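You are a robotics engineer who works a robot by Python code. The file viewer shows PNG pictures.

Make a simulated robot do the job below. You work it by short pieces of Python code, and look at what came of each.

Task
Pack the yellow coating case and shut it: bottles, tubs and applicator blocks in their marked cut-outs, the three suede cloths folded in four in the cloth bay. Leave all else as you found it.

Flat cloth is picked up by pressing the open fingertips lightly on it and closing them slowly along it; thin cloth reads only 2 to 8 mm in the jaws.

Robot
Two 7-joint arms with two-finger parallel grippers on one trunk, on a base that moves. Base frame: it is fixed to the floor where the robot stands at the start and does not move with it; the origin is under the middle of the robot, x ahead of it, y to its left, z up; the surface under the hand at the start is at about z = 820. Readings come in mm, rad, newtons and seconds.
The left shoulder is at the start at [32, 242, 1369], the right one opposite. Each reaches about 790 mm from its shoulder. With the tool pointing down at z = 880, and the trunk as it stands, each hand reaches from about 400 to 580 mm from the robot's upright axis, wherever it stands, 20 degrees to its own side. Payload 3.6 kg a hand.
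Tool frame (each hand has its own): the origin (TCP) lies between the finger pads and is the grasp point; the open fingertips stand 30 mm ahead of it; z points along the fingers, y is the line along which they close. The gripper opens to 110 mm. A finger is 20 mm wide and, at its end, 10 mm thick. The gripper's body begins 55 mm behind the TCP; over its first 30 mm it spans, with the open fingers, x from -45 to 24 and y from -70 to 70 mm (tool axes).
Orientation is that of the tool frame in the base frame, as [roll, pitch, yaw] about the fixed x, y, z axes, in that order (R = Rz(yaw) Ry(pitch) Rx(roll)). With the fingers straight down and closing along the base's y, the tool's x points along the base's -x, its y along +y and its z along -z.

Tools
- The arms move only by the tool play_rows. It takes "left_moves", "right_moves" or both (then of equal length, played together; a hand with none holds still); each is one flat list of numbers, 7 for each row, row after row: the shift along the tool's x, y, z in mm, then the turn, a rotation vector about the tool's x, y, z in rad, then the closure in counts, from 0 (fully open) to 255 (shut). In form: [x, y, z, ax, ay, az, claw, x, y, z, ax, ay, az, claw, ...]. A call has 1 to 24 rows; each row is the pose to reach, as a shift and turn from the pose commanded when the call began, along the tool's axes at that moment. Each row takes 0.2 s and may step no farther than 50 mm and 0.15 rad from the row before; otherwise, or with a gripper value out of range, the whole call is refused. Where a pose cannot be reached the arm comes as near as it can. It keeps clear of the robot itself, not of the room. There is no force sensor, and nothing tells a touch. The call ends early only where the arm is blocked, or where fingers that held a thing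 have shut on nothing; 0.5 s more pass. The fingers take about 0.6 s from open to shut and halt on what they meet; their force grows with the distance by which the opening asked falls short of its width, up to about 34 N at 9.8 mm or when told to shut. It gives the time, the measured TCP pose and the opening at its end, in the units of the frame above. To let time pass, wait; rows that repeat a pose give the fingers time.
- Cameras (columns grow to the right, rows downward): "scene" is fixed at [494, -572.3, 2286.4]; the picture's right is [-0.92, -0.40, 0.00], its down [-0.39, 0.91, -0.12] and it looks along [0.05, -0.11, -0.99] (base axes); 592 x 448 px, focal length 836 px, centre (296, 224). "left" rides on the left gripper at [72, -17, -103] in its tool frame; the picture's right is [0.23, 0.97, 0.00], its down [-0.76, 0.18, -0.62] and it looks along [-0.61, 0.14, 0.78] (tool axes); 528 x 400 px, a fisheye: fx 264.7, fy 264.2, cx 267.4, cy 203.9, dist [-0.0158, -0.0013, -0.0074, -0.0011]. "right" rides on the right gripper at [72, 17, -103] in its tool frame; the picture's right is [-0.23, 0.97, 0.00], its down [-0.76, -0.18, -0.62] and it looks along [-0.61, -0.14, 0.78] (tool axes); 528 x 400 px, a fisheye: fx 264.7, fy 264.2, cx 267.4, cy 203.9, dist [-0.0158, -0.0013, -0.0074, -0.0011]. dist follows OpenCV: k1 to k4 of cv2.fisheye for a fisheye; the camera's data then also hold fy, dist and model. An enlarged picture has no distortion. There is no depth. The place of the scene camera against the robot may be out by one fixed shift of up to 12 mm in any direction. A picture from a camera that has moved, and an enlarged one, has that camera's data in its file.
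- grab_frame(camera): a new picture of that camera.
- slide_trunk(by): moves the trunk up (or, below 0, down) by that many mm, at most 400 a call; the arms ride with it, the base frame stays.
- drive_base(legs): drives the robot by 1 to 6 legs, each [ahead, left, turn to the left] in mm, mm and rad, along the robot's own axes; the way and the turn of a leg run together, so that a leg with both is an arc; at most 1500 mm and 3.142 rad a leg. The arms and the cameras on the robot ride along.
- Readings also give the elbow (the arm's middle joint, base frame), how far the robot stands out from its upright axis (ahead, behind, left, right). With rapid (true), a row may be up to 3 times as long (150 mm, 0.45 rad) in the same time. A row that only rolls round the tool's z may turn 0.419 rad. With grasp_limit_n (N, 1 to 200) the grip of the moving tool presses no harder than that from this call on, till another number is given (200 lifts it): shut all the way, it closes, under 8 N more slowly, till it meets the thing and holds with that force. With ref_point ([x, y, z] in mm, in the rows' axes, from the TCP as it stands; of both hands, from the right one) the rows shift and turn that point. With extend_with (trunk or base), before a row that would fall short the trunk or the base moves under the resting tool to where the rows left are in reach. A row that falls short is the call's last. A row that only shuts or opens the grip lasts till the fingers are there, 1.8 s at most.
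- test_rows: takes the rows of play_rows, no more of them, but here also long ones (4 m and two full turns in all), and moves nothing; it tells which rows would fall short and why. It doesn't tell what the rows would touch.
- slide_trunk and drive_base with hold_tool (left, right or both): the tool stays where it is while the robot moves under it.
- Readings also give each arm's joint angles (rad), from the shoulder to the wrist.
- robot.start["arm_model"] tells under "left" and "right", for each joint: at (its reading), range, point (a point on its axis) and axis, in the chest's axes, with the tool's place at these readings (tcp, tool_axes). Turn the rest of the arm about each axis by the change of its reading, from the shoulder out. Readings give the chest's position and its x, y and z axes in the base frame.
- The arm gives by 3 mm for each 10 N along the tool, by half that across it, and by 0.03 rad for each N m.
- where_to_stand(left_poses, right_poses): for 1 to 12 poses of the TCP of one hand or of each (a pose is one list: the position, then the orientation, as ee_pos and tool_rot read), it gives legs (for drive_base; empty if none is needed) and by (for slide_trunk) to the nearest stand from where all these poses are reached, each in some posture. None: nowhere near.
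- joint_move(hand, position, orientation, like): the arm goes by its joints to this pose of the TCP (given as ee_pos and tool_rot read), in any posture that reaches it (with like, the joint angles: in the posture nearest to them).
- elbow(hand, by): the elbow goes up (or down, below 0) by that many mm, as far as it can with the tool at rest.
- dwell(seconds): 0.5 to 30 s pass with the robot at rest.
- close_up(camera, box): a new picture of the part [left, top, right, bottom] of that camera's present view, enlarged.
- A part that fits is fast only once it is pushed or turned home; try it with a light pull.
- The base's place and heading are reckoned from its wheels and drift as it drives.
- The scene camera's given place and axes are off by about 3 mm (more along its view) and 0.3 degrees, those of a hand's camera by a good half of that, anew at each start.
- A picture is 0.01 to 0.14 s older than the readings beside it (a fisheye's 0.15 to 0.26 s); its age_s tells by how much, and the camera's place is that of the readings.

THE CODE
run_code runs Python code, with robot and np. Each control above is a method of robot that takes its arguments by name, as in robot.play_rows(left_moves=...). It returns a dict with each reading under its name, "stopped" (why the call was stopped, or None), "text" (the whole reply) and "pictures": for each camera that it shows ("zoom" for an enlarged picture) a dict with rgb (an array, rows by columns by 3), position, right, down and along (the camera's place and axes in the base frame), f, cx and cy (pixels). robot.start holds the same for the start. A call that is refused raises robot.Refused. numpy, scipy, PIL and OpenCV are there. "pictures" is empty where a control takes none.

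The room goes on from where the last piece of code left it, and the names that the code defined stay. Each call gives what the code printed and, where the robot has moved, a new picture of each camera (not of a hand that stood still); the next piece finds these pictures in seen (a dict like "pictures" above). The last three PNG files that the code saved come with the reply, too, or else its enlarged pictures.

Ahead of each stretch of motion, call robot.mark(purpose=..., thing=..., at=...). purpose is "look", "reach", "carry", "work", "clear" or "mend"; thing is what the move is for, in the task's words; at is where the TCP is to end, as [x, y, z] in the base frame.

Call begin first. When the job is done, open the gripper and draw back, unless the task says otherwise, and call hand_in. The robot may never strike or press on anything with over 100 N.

Request:
begin()

```text
The code runs in /workdir/runs/start0.
clock: 0.0
left_ee_pos: [343.6, -59.9, 1131.6]
left_tool_rot: [-3.14, -0.009, -3.14]
left_grip_width: 110.0
left_joint angles: [1.696, 0.026, -1.813, 1.716, -1.967, 1.573, -1.936]
left_elbow: [344.0, 221.9, 1390.9]
right_ee_pos: [261.7, -318.3, 1138.3]
right_tool_rot: [3.136, -0.007, -3.135]
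right_grip_width: 110.0
right_joint angles: [0.578, 1.421, -0.675, 2.496, 2.037, -1.951, 1.639]
right_elbow: [84.9, -547.1, 1326.0]
trunk travel left (down, up): [-483.0, 280.0]
robot x, y, heading: [0.3, -3.2, 0.002]
stands out: [410.0, 270.0, 300.0, 620.0]
chest position: [12.5, -0.4, 1369.8]
chest axes: [[0.9994, 0.0, -0.0337], [0.0, 1.0, 0.0002], [0.0337, -0.0002, 0.9994]]
at 0 s; pictures: scene, right, left
```

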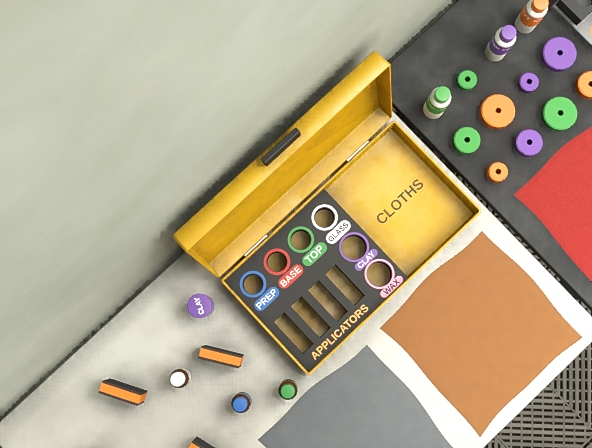

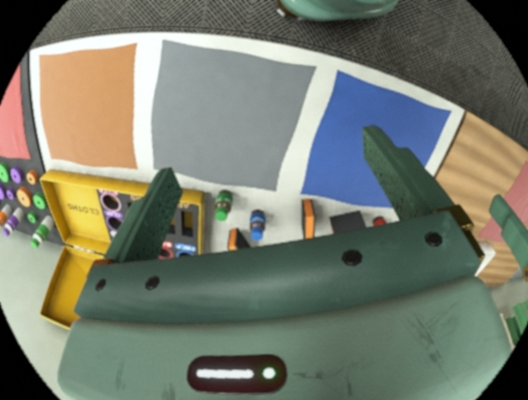

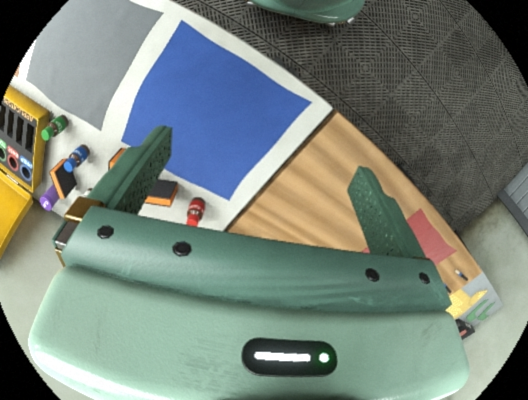

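```python
import json, os
print(robot.start.keys())
for k,v in robot.start.items():
    if k not in('pictures','text'): print(k, v)
for k,p in robot.start['pictures'].items():
    print(k,{a:b for a,b in p.items() if a!='rgb'})
from PIL import Image
def save(rgb,name,s=1):
    im=Image.fromarray(np.asarray(rgb).astype(np.uint8))
    if s!=1: im=im.resize((int(im.width*s),int(im.height*s)),Image.BICUBIC)
    im.save(name)
for k,p in robot.start['pictures'].items():
    save(p['rgb'],k+'0.png',2.5)
print(os.getcwd(), os.listdir('.'))
```

```text
dict_keys(['stopped', 'text', 'clock', 'left_ee_pos', 'left_tool_rot', 'left_grip_width', 'left_joint angles', 'left_elbow', 'right_ee_pos', 'right_tool_rot', 'right_grip_width', 'right_joint angles', 'right_elbow', 'trunk travel left (down, up)', 'robot x, y, heading', 'stands out', 'chest position', 'chest axes', 'pictures', 'arm_model'])
stopped None
clock 0.0
left_ee_pos [343.6, -59.9, 1131.6]
left_tool_rot [-3.14, -0.009, -3.14]
left_grip_width 110.0
left_joint angles [1.696, 0.026, -1.813, 1.716, -1.967, 1.573, -1.936]
left_elbow [344.0, 221.9, 1390.9]
right_ee_pos [261.7, -318.3, 1138.3]
right_tool_rot [3.136, -0.007, -3.135]
right_grip_width 110.0
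right_joint angles [0.578, 1.421, -0.675, 2.496, 2.037, -1.951, 1.639]
right_elbow [84.9, -547.1, 1326.0]
trunk travel left (down, up) [-483.0, 280.0]
robot x, y, heading [0.3, -3.2, 0.002]
stands out [410.0, 270.0, 300.0, 620.0]
chest position [12.5, -0.4, 1369.8]
chest axes [[0.9994, 0.0, -0.0337], [0.0, 1.0, 0.0002], [0.0337, -0.0002, 0.9994]]
arm_model {'left': {'at': [1.69681, 0.02653, -1.81252, 1.71618, -1.96664, 1.57219, -1.93522], 'range': [[-1.15192, 2.96706], [-0.40143, 2.56563], [-2.56563, 2.56563], [0.03491, 2.51327], [-2.86234, 2.86234], [-2.86234, 2.86234], [-3.00197, 3.00197]], 'point': [[19.5, 174.0, 0.2], [19.5, 242.0, 0.2], [112.4, 244.5, 12.0], [330.6, 222.0, 32.7], [351.2, 129.8, 12.3], [333.9, -59.1, -36.6], [335.2, -59.2, -91.6]], 'axis': [[0.0, -1.0, 0.0002], [-0.1261, 0.0002, 0.992], [-0.9917, -0.0265, -0.126], [0.1161, 0.2391, -0.964], [0.0886, 0.9642, 0.2499], [0.7959, 0.311, 0.5194], [-0.0246, 0.0016, 0.9997]], 'slides': [False, False, False, False, False, False, False], 'tcp': [338.6, -59.4, -226.6], 'tool_axes': [[-0.9997, -0.002, -0.0246], [-0.0019, 1.0, -0.0017], [0.0246, -0.0016, -0.9997]]}, 'right': {'at': [0.57701, 1.41983, -0.67457, 2.49617, 2.03715, -1.95075, 1.63886], 'range': [[-1.15192, 2.96706], [-0.40143, 2.56563], [-2.56563, 2.56563], [0.03491, 2.51327], [-2.86234, 2.86234], [-2.86234, 2.86234], [-3.00197, 3.00197]], 'point': [[19.5, -173.4, 0.3], [19.5, -241.4, 0.3], [27.2, -334.0, -11.5], [74.0, -547.1, -41.6], [147.5, -484.3, -41.7], [251.4, -318.6, -32.8], [252.9, -318.3, -87.8]], 'axis': [[0.0, -1.0, 0.0002], [-0.8379, -0.0001, -0.5458], [0.0821, -0.9887, -0.1258], [0.102, -0.1172, 0.9879], [0.5308, 0.8463, 0.0456], [0.8766, 0.067, -0.4766], [0.0268, 0.0041, -0.9996]], 'slides': [False, False, False, False, False, False, False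], 'tcp': [256.5, -317.8, -222.7], 'tool_axes': [[-0.9996, -0.0069, -0.0268], [-0.007, 1.0, 0.0039], [0.0268, 0.0041, -0.9996]]}}
scene {'position': array([ 494. , -572.3, 2286.4]), 'right': array([-0.9181, -0.3963,  0.    ]), 'down': array([-0.3936,  0.912 , -0.1156]), 'along': array([ 0.0458, -0.1061, -0.9933]), 'f': 836.0, 'cx': 296.0, 'cy': 224.0, 'age_s': 0.108}
right {'position': array([ 189.9, -302.2, 1242. ]), 'right': array([0.2202, 0.9755, 0.0041]), 'down': array([ 0.7666, -0.1756,  0.6177]), 'along': array([ 0.6033, -0.1329, -0.7864]), 'f': 264.7, 'cx': 267.4, 'cy': 203.9, 'fy': 264.2, 'dist': array([-0.0158, -0.0013, -0.0074, -0.0011]), 'model': 'fisheye', 'age_s': 0.192}
left {'position': array([ 271.3,  -75.8, 1236.1]), 'right': array([-0.2298,  0.9732,  0.0017]), 'down': array([0.766 , 0.1798, 0.6173]), 'along': array([ 0.6004,  0.1433, -0.7868]), 'f': 264.7, 'cx': 267.4, 'cy': 203.9, 'fy': 264.2, 'dist': array([-0.0158, -0.0013, -0.0074, -0.0011]), 'model': 'fisheye', 'age_s': 0.193}
/workdir/runs/start0 ['now.json', '.link', 'left0.png', '.new', '.mark', '.shown', 'right0.png', 'scene0.png', 'printed.txt', 'pics']
at 0 s; pictures: scene0.png, right0.png, left0.png
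```

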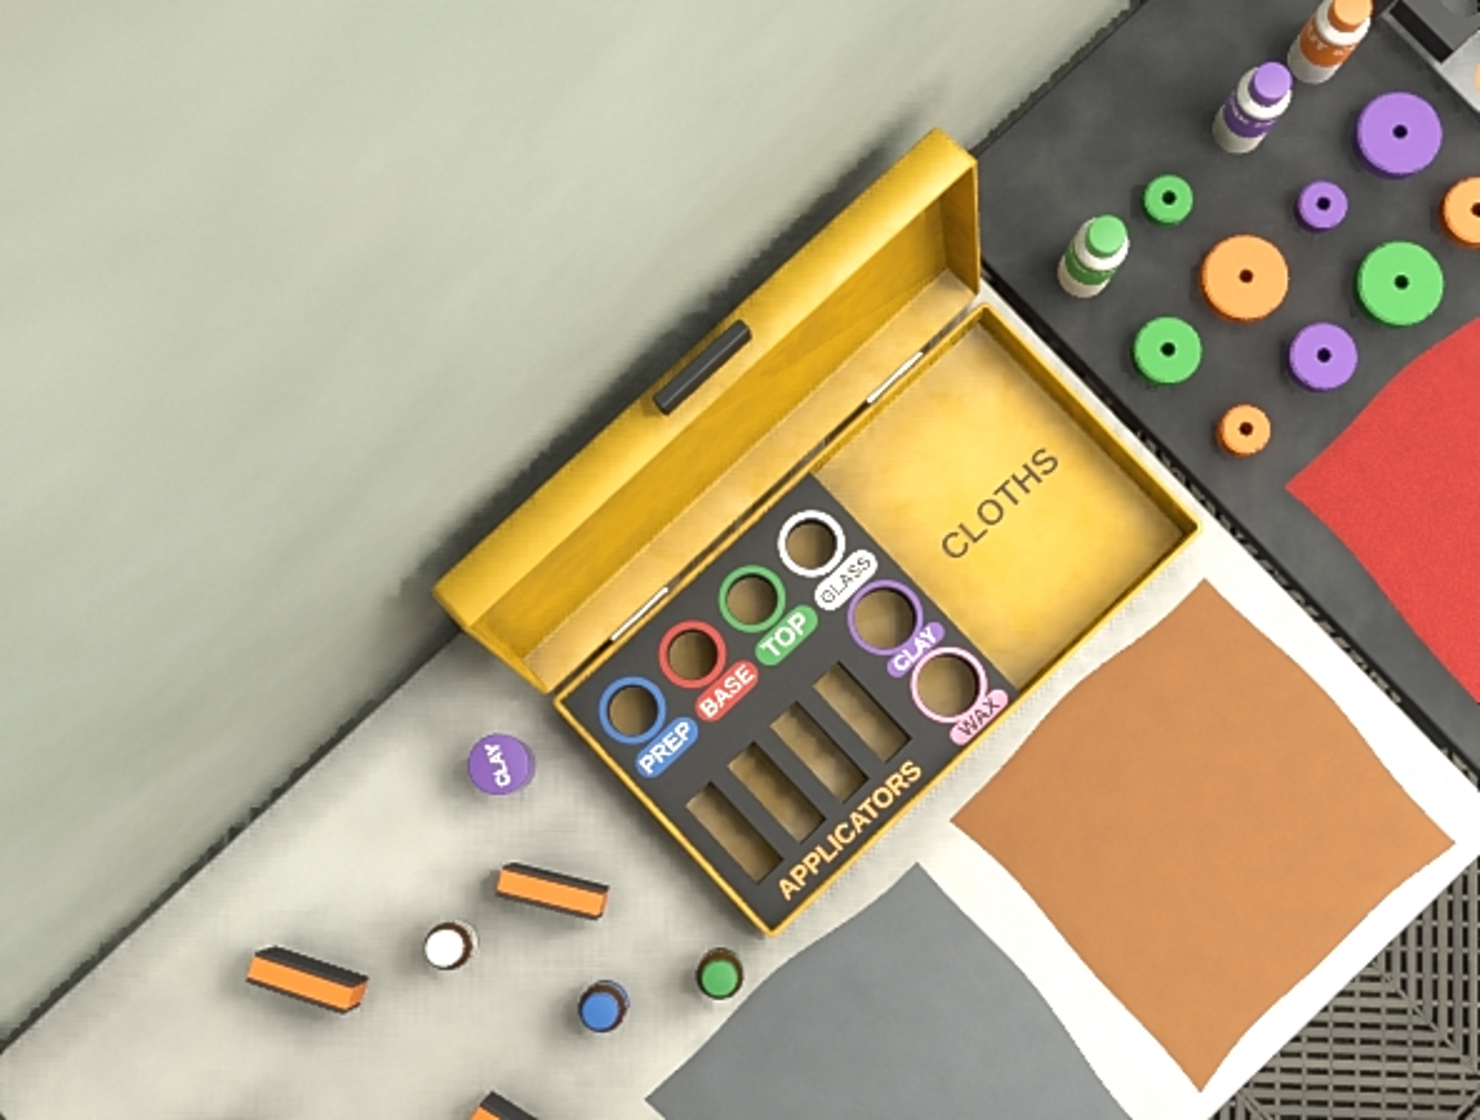

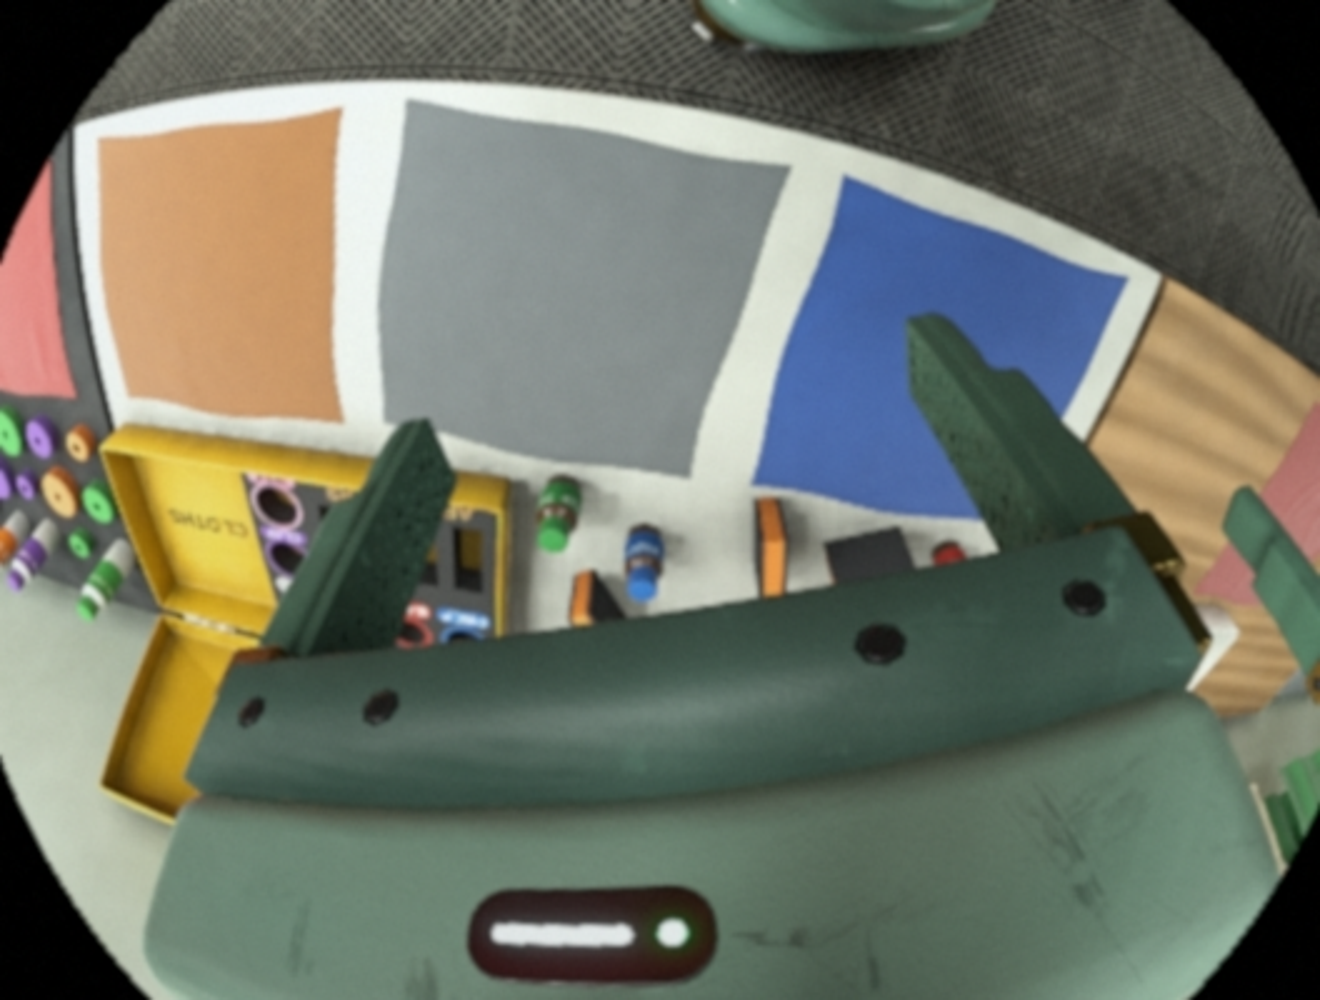

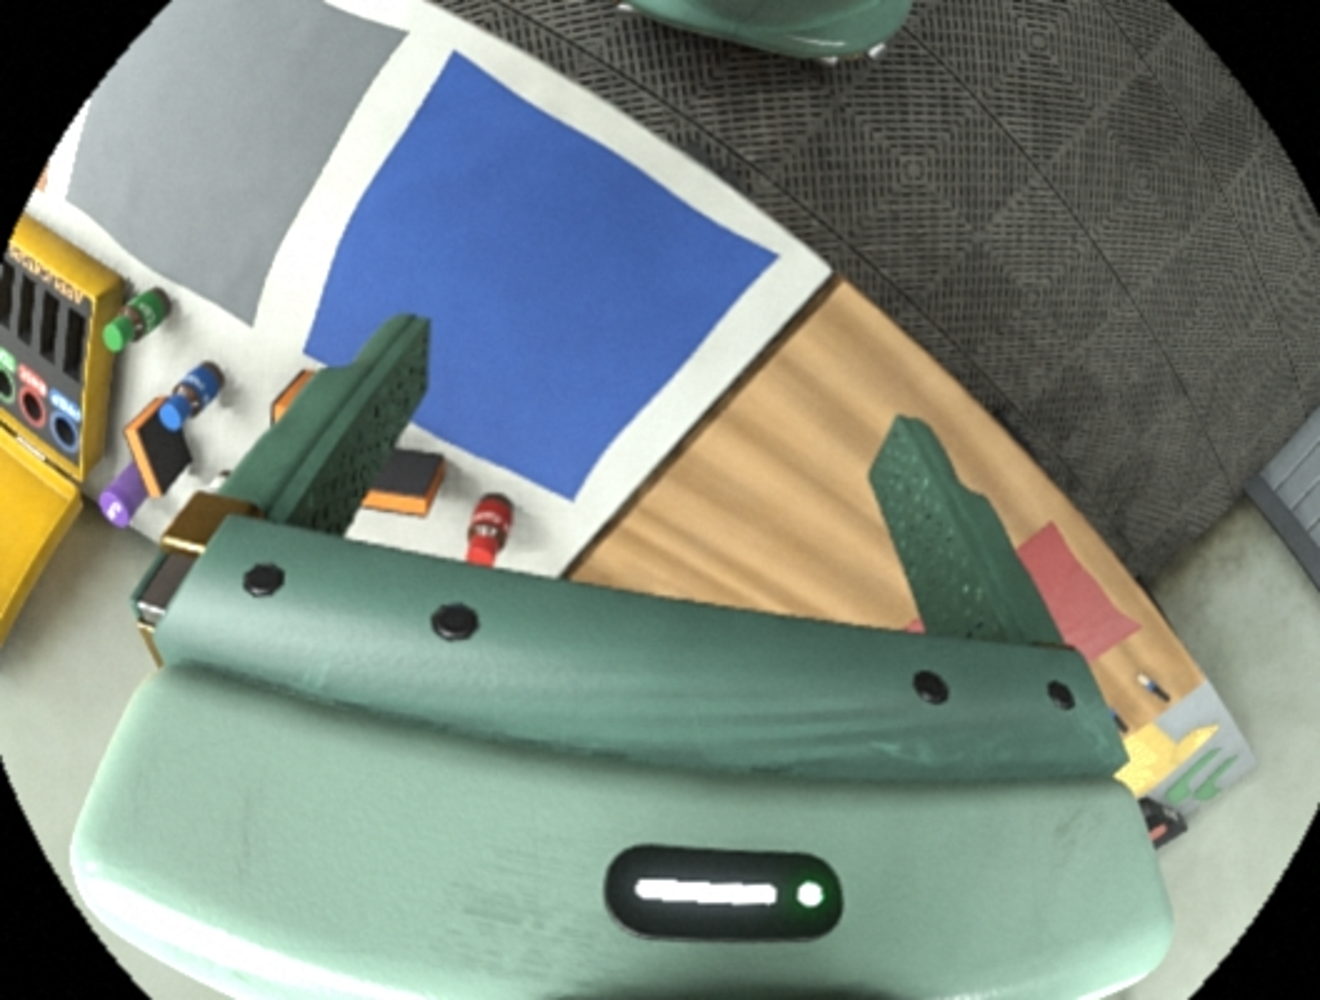

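```python
lib = r'''
import numpy as np, cv2
from PIL import Image, ImageDraw
from scipy.spatial.transform import Rotation as Rot
def save(rgb,name,s=1):
    im=Image.fromarray(np.asarray(rgb).astype(np.uint8))
    if s!=1: im=im.resize((int(im.width*s),int(im.height*s)),Image.BICUBIC)
    im.save(name)
def axes(p):
    return np.array([p['right'],p['down'],p['along']],float)
def proj(p,P):
    P=np.asarray(P,float); sh=P.shape[:-1]; P=P.reshape(-1,3)
    c=(P-np.asarray(p['position']))@axes(p).T
    fy=p.get('fy',p['f'])
    if p.get('model')=='fisheye':
        r=np.hypot(c[:,0],c[:,1]); th=np.arctan2(r,c[:,2]); k=p['dist']
        td=th*(1+k[0]*th**2+k[1]*th**4+k[2]*th**6+k[3]*th**8)
        s=td/np.maximum(r,1e-9)
        u=p['cx']+p['f']*c[:,0]*s; v=p['cy']+fy*c[:,1]*s
        bad=th>1.3
    else:
        u=p['cx']+p['f']*c[:,0]/c[:,2]; v=p['cy']+fy*c[:,1]/c[:,2]
        bad=c[:,2]<=0
    u[bad]=-1e4; v[bad]=-1e4
    return np.stack([u,v],-1).reshape(sh+(2,))
def ray(p,uv):
    fy=p.get('fy',p['f'])
    x=(uv[0]-p['cx'])/p['f']; y=(uv[1]-p['cy'])/fy
    if p.get('model')=='fisheye':
        td=np.hypot(x,y); k=p['dist']; th=td
        for i in range(30):
            th=td/(1+k[0]*th**2+k[1]*th**4+k[2]*th**6+k[3]*th**8)
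        d=np.array([x/max(td,1e-9)*np.sin(th),y/max(td,1e-9)*np.sin(th),np.cos(th)])
    else:
        d=np.array([x,y,1.0])
    d=d@axes(p); return d/np.linalg.norm(d)
def hit(p,uv,z):
    d=ray(p,uv); o=np.asarray(p['position'],float)
    return o+d*(z-o[2])/d[2]
def tri(obs):
    A=np.zeros((3,3)); b=np.zeros(3)
    for p,uv in obs:
        d=ray(p,uv); M=np.eye(3)-np.outer(d,d); A+=M; b+=M@np.asarray(p['position'])
    X=np.linalg.solve(A,b)
    res=[float(np.linalg.norm(np.cross(ray(p,uv),X-p['position']))) for p,uv in obs]
    return X,res
def ortho(p,z,xr,yr,s=1.0,name=None,grid=50,frame=None):
    # picture: up=+x, left=+y (frame=(origin2,angle) optional)
    xs=np.arange(xr[1],xr[0],-1/s); ys=np.arange(yr[1],yr[0],-1/s)
    X,Y=np.meshgrid(xs,ys,indexing='ij')
    if frame is not None:
        o,a=frame; X,Y=o[0]+np.cos(a)*X-np.sin(a)*Y,o[1]+np.sin(a)*X+np.cos(a)*Y
    uv=proj(p,np.stack([X,Y,np.full_like(X,z)],-1)).astype(np.float32)
    im=cv2.remap(np.ascontiguousarray(p['rgb']).astype(np.uint8),uv[...,0],uv[...,1],cv2.INTER_CUBIC)
    if name:
        I=Image.fromarray(im); d=ImageDraw.Draw(I,'RGBA')
        if grid:
            for x in range(int(np.ceil(xr[0]/grid))*grid,int(xr[1])+1,grid):
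                r=(xr[1]-x)*s; d.line([(0,r),(I.width,r)],fill=(0,255,255,90)); d.text((2,r+1),str(x),fill=(255,0,0,255))
            for y in range(int(np.ceil(yr[0]/grid))*grid,int(yr[1])+1,grid):
                c=(yr[1]-y)*s; d.line([(c,0),(c,I.height)],fill=(0,255,255,90)); d.text((c+2,2),str(y),fill=(255,0,0,255))
        I.save(name)
    return im
'''
open('lib.py','w').write(lib); exec(lib)
P0=robot.start['pictures']
ortho(P0['scene'],820,(-100,1100),(-1300,300),0.9,'o_scene.png',100)
ortho(P0['right'],820,(-100,1100),(-1300,300),0.9,'o_right.png',100)
ortho(P0['left'],820,(-100,1100),(-1000,600),0.9,'o_left.png',100)
```

```text
at 0 s; pictures: o_scene.png, o_right.png, o_left.png
```

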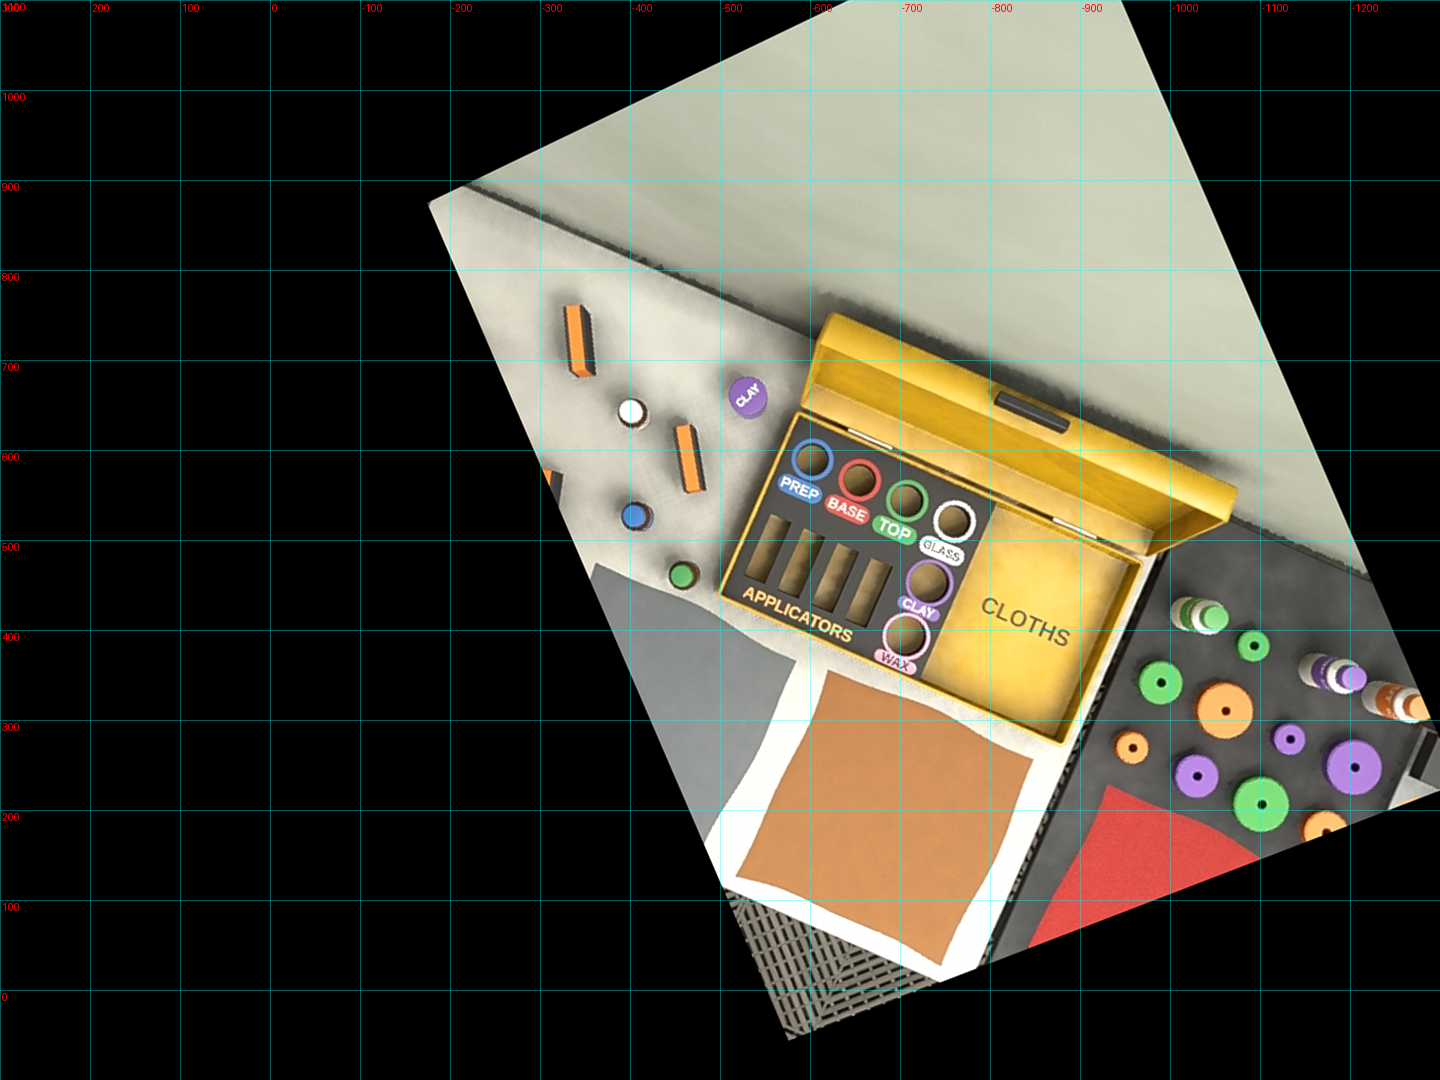

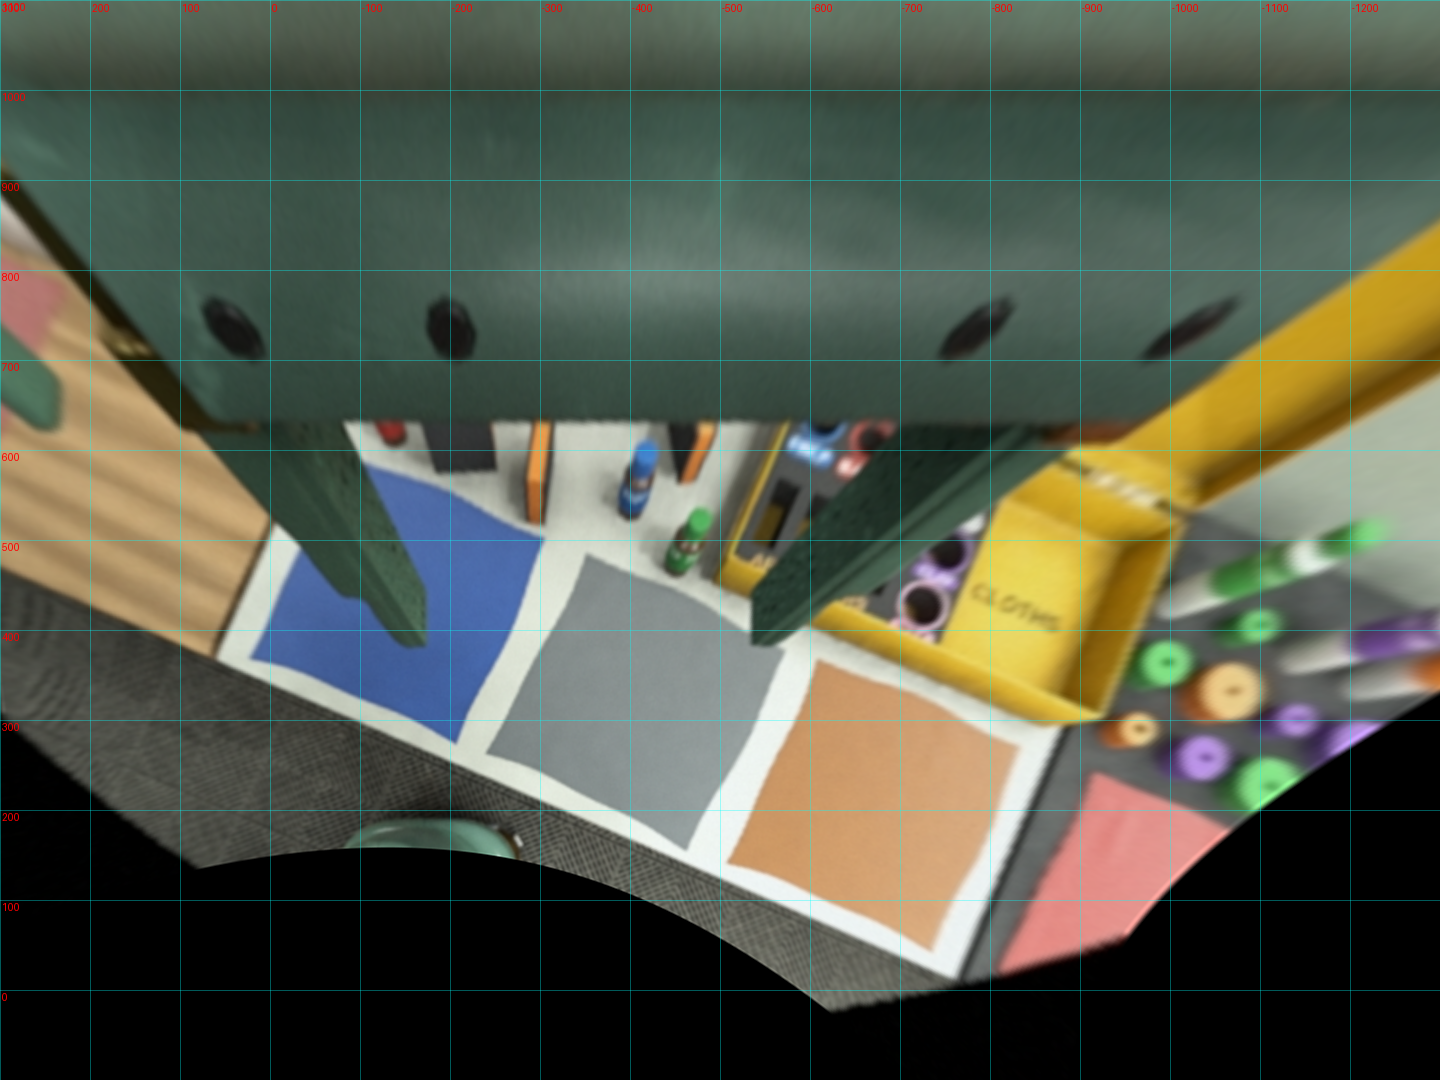

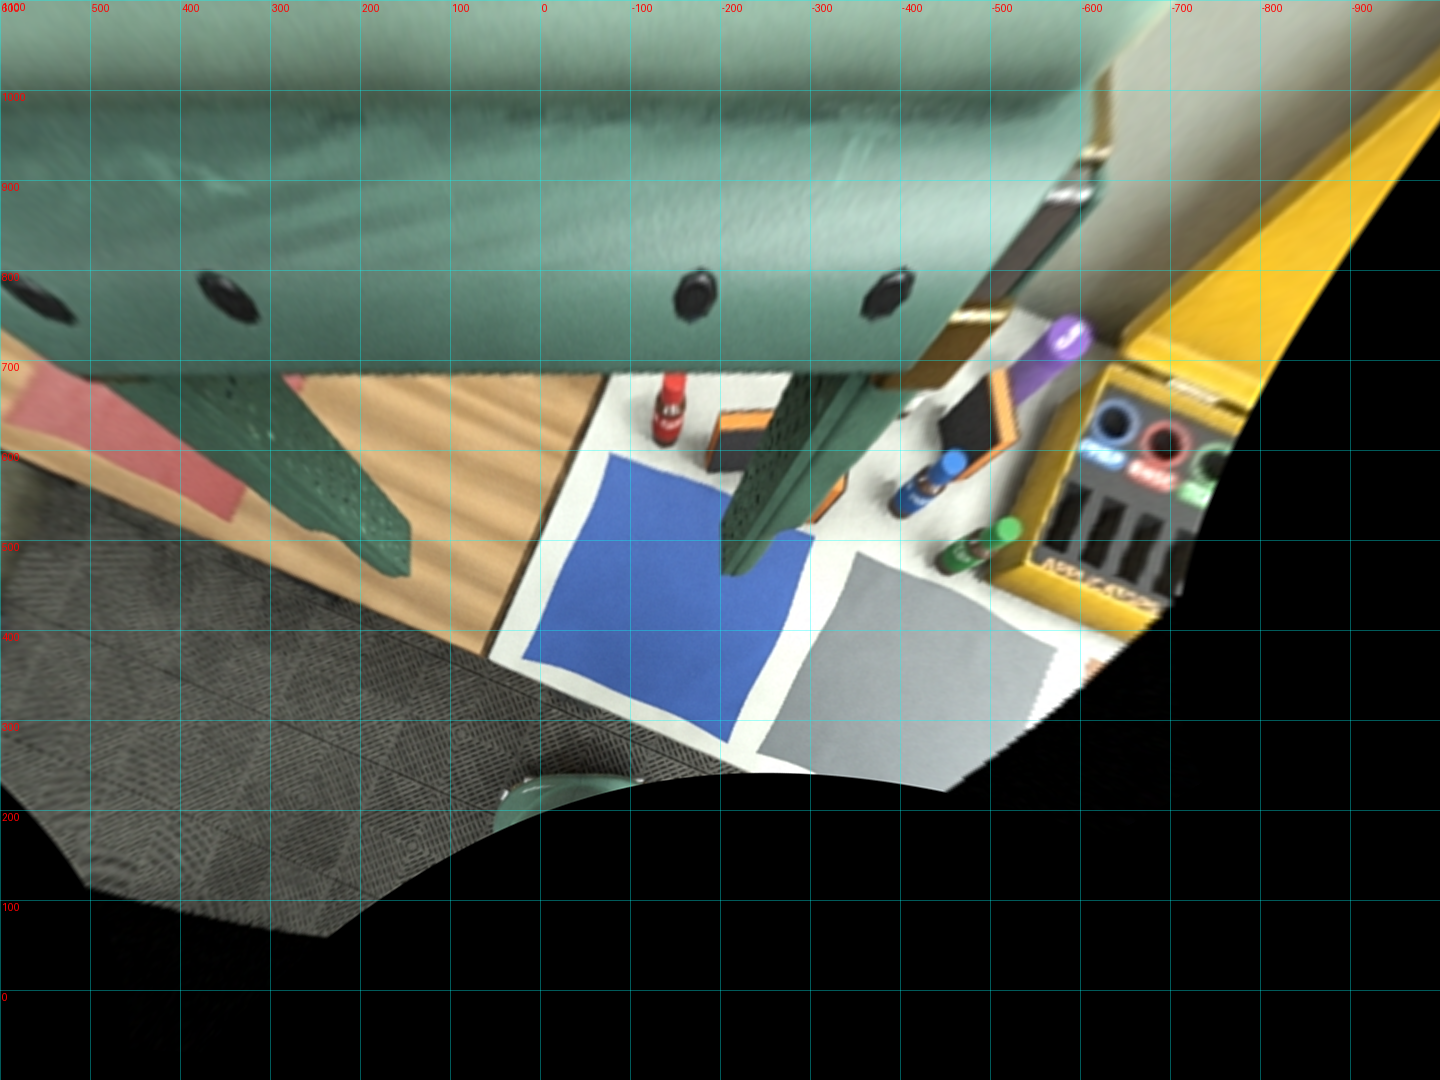

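```python
r=robot.close_up(camera='scene',box=[205,170,425,385]); Z1=r['pictures']['zoom']; print({a:b for a,b in Z1.items() if a!='rgb'},Z1['rgb'].shape); save(Z1['rgb'],'z1.png',2)
r=robot.close_up(camera='scene',box=[80,270,320,448]); Z2=r['pictures']['zoom']; save(Z2['rgb'],'z2.png',2)
r=robot.close_up(camera='scene',box=[160,40,490,290]); Z3=r['pictures']['zoom']; save(Z3['rgb'],'z3.png',2)
print(r['text'])
```

```text
{'position': array([ 494. , -572.3, 2286.4]), 'right': array([-0.9181, -0.3963,  0.    ]), 'down': array([-0.3936,  0.912 , -0.1156]), 'along': array([ 0.0458, -0.1061, -0.9933]), 'f': 1741.9, 'cx': 256.4, 'cy': 112.5, 'age_s': 0.108} (448, 592, 3)
1.79 times; it has an f, cx and cy of its own
at 0 s; pictures: z1.png, z2.png, z3.png
```

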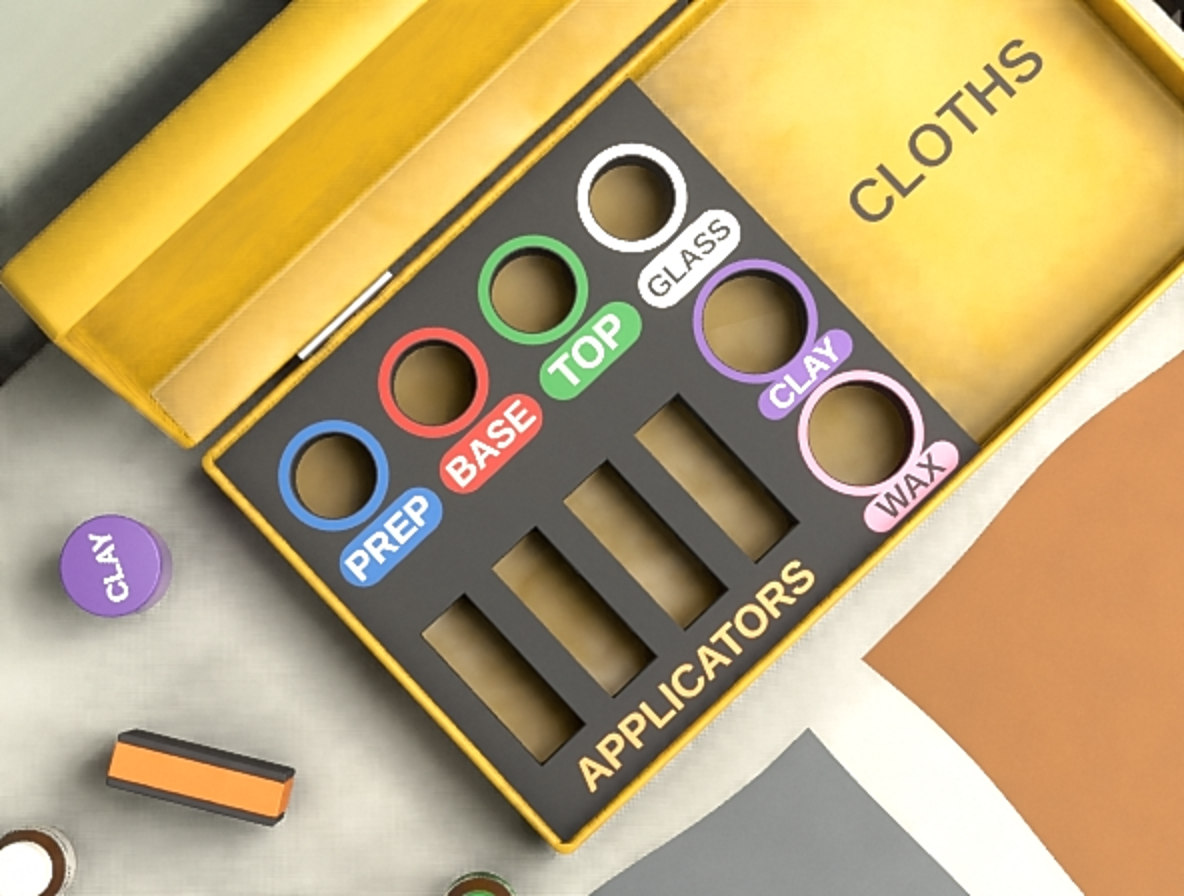

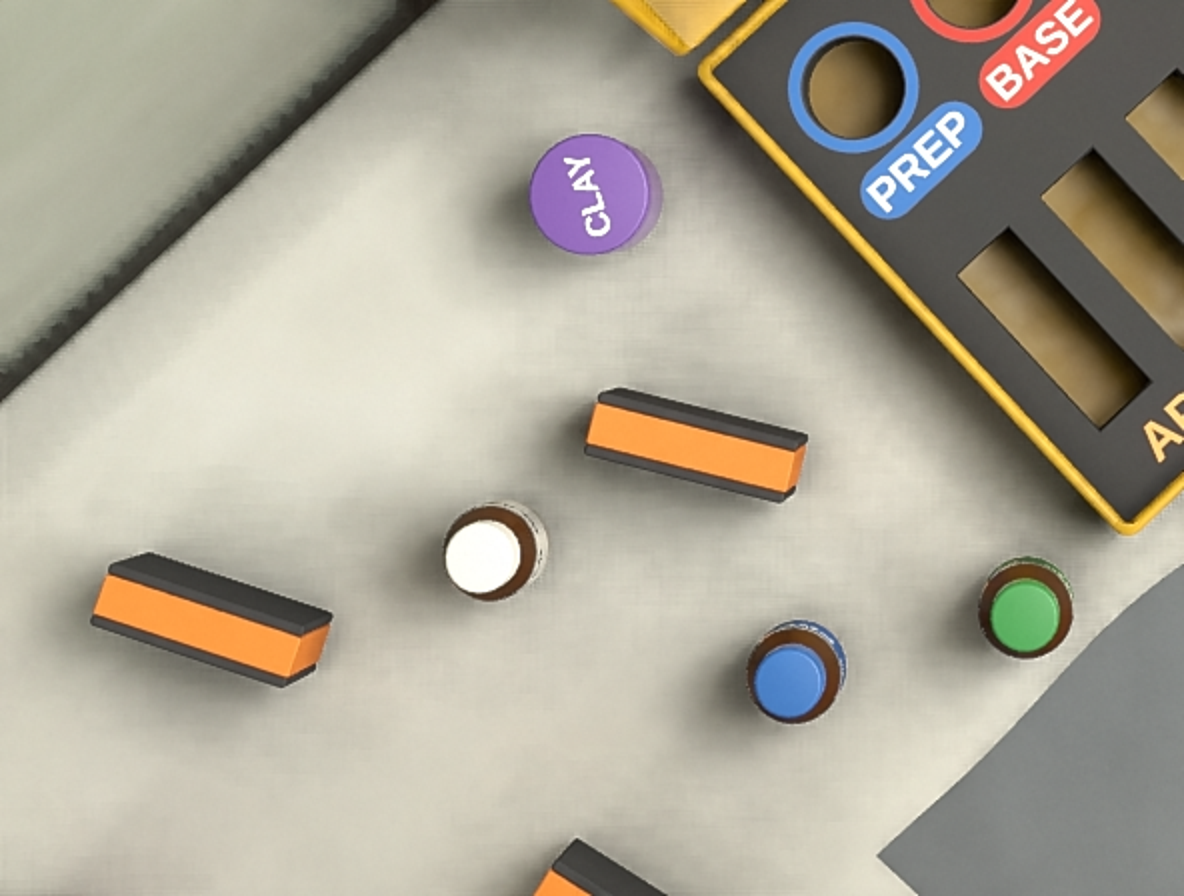

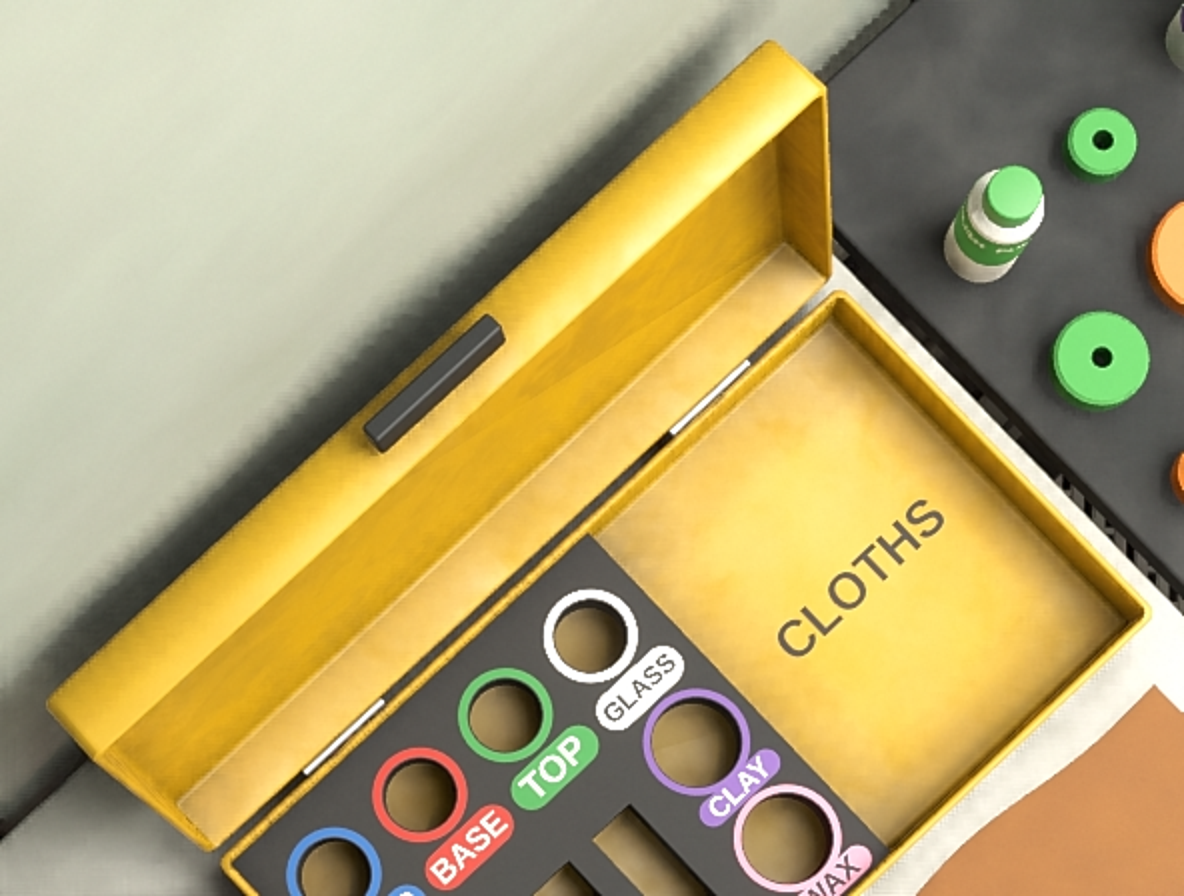

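```python
def zoom(cam,box,name=None,s=2):
    r=robot.close_up(camera=cam,box=[int(b) for b in box]); p=r['pictures']['zoom']
    if name: save(p['rgb'],name,s)
    return p
ZL1=zoom('left',[0,80,130,220],'zl1.png'); print({a:b for a,b in ZL1.items() if a!='rgb'},ZL1['rgb'].shape)
ZL2=zoom('left',[100,130,240,240],'zl2.png')
ZR1=zoom('right',[170,160,400,270],'zr1.png')
```

```text
{'position': array([ 271.3,  -75.8, 1236.1]), 'right': array([-0.2298,  0.9732,  0.0017]), 'down': array([0.766 , 0.1798, 0.6173]), 'along': array([ 0.6004,  0.1433, -0.7868]), 'f': 234.9, 'cx': 503.6, 'cy': 503.6, 'age_s': 0.193} (528, 528, 3)
at 0 s; pictures: zl1.png, zl2.png, zr1.png
```

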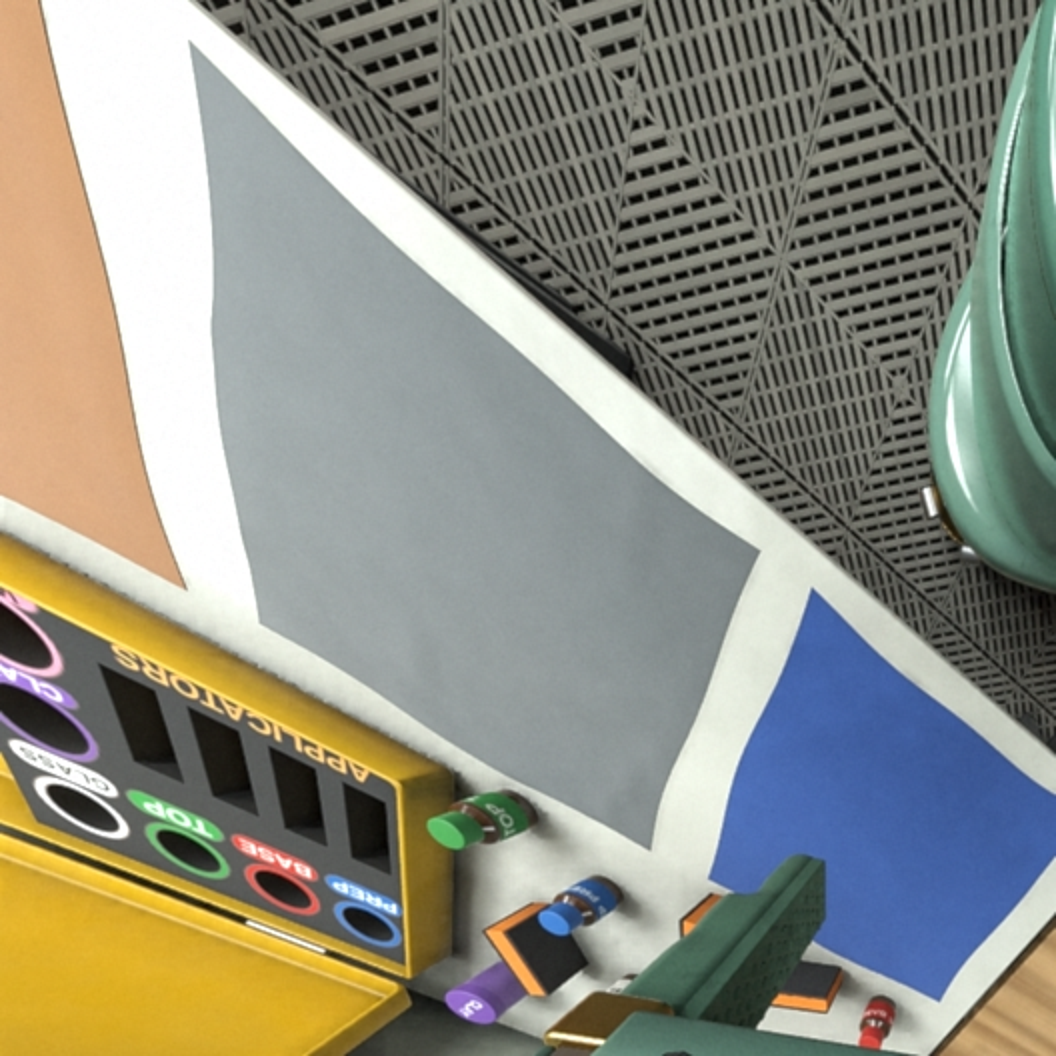

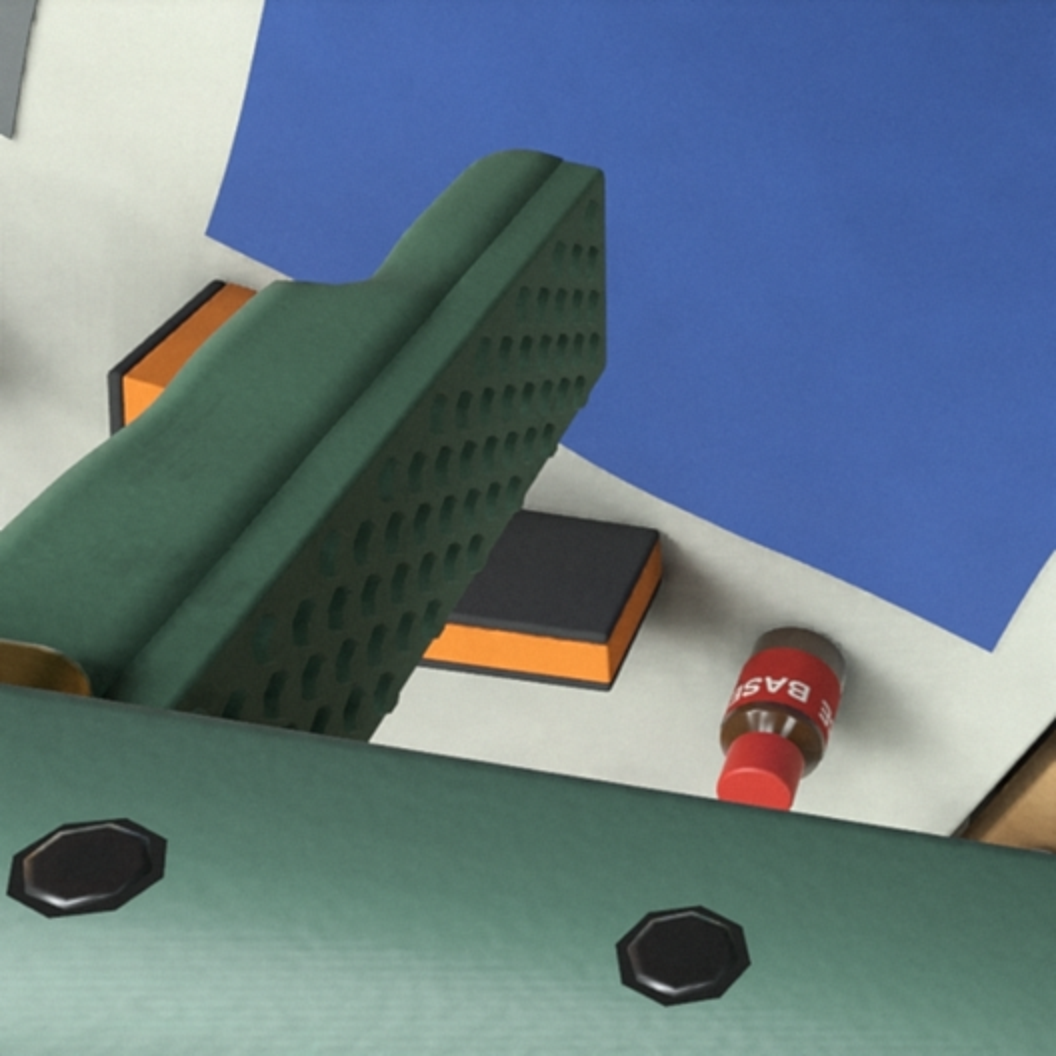

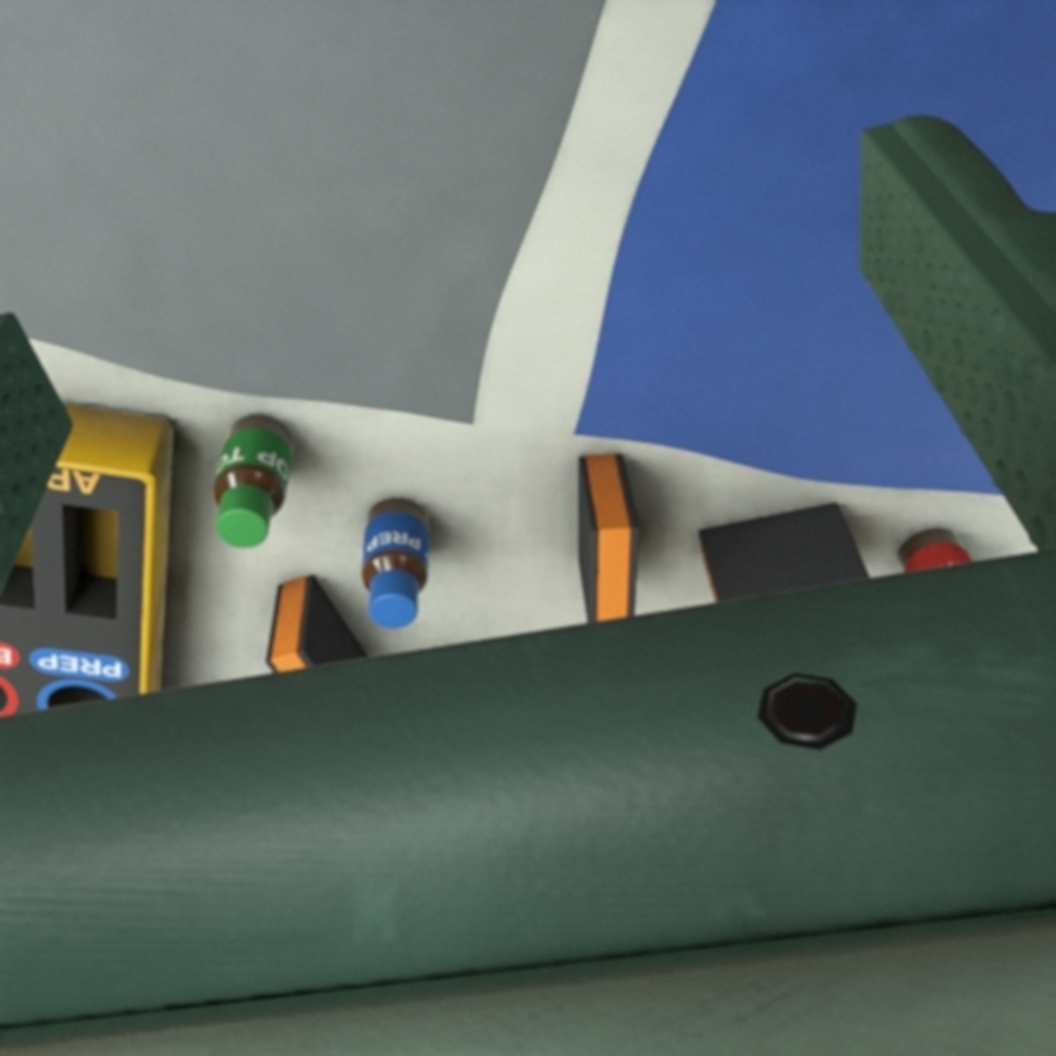

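```python
ZR2=zoom('right',[0,20,200,260],'zr2.png')
ZR3=zoom('right',[150,20,480,220],'zr3.png')
ZL3=zoom('left',[100,0,340,220],'zl3.png')
for z in (ZR2,ZR3,ZL3): print(z['f'],z['cx'],z['cy'])
```

```text
209.7 449.5 449.5
252.1 150.1 417.4
373.3 390.9 489.1
at 0 s; pictures: zr2.png, zr3.png, zl3.png
```

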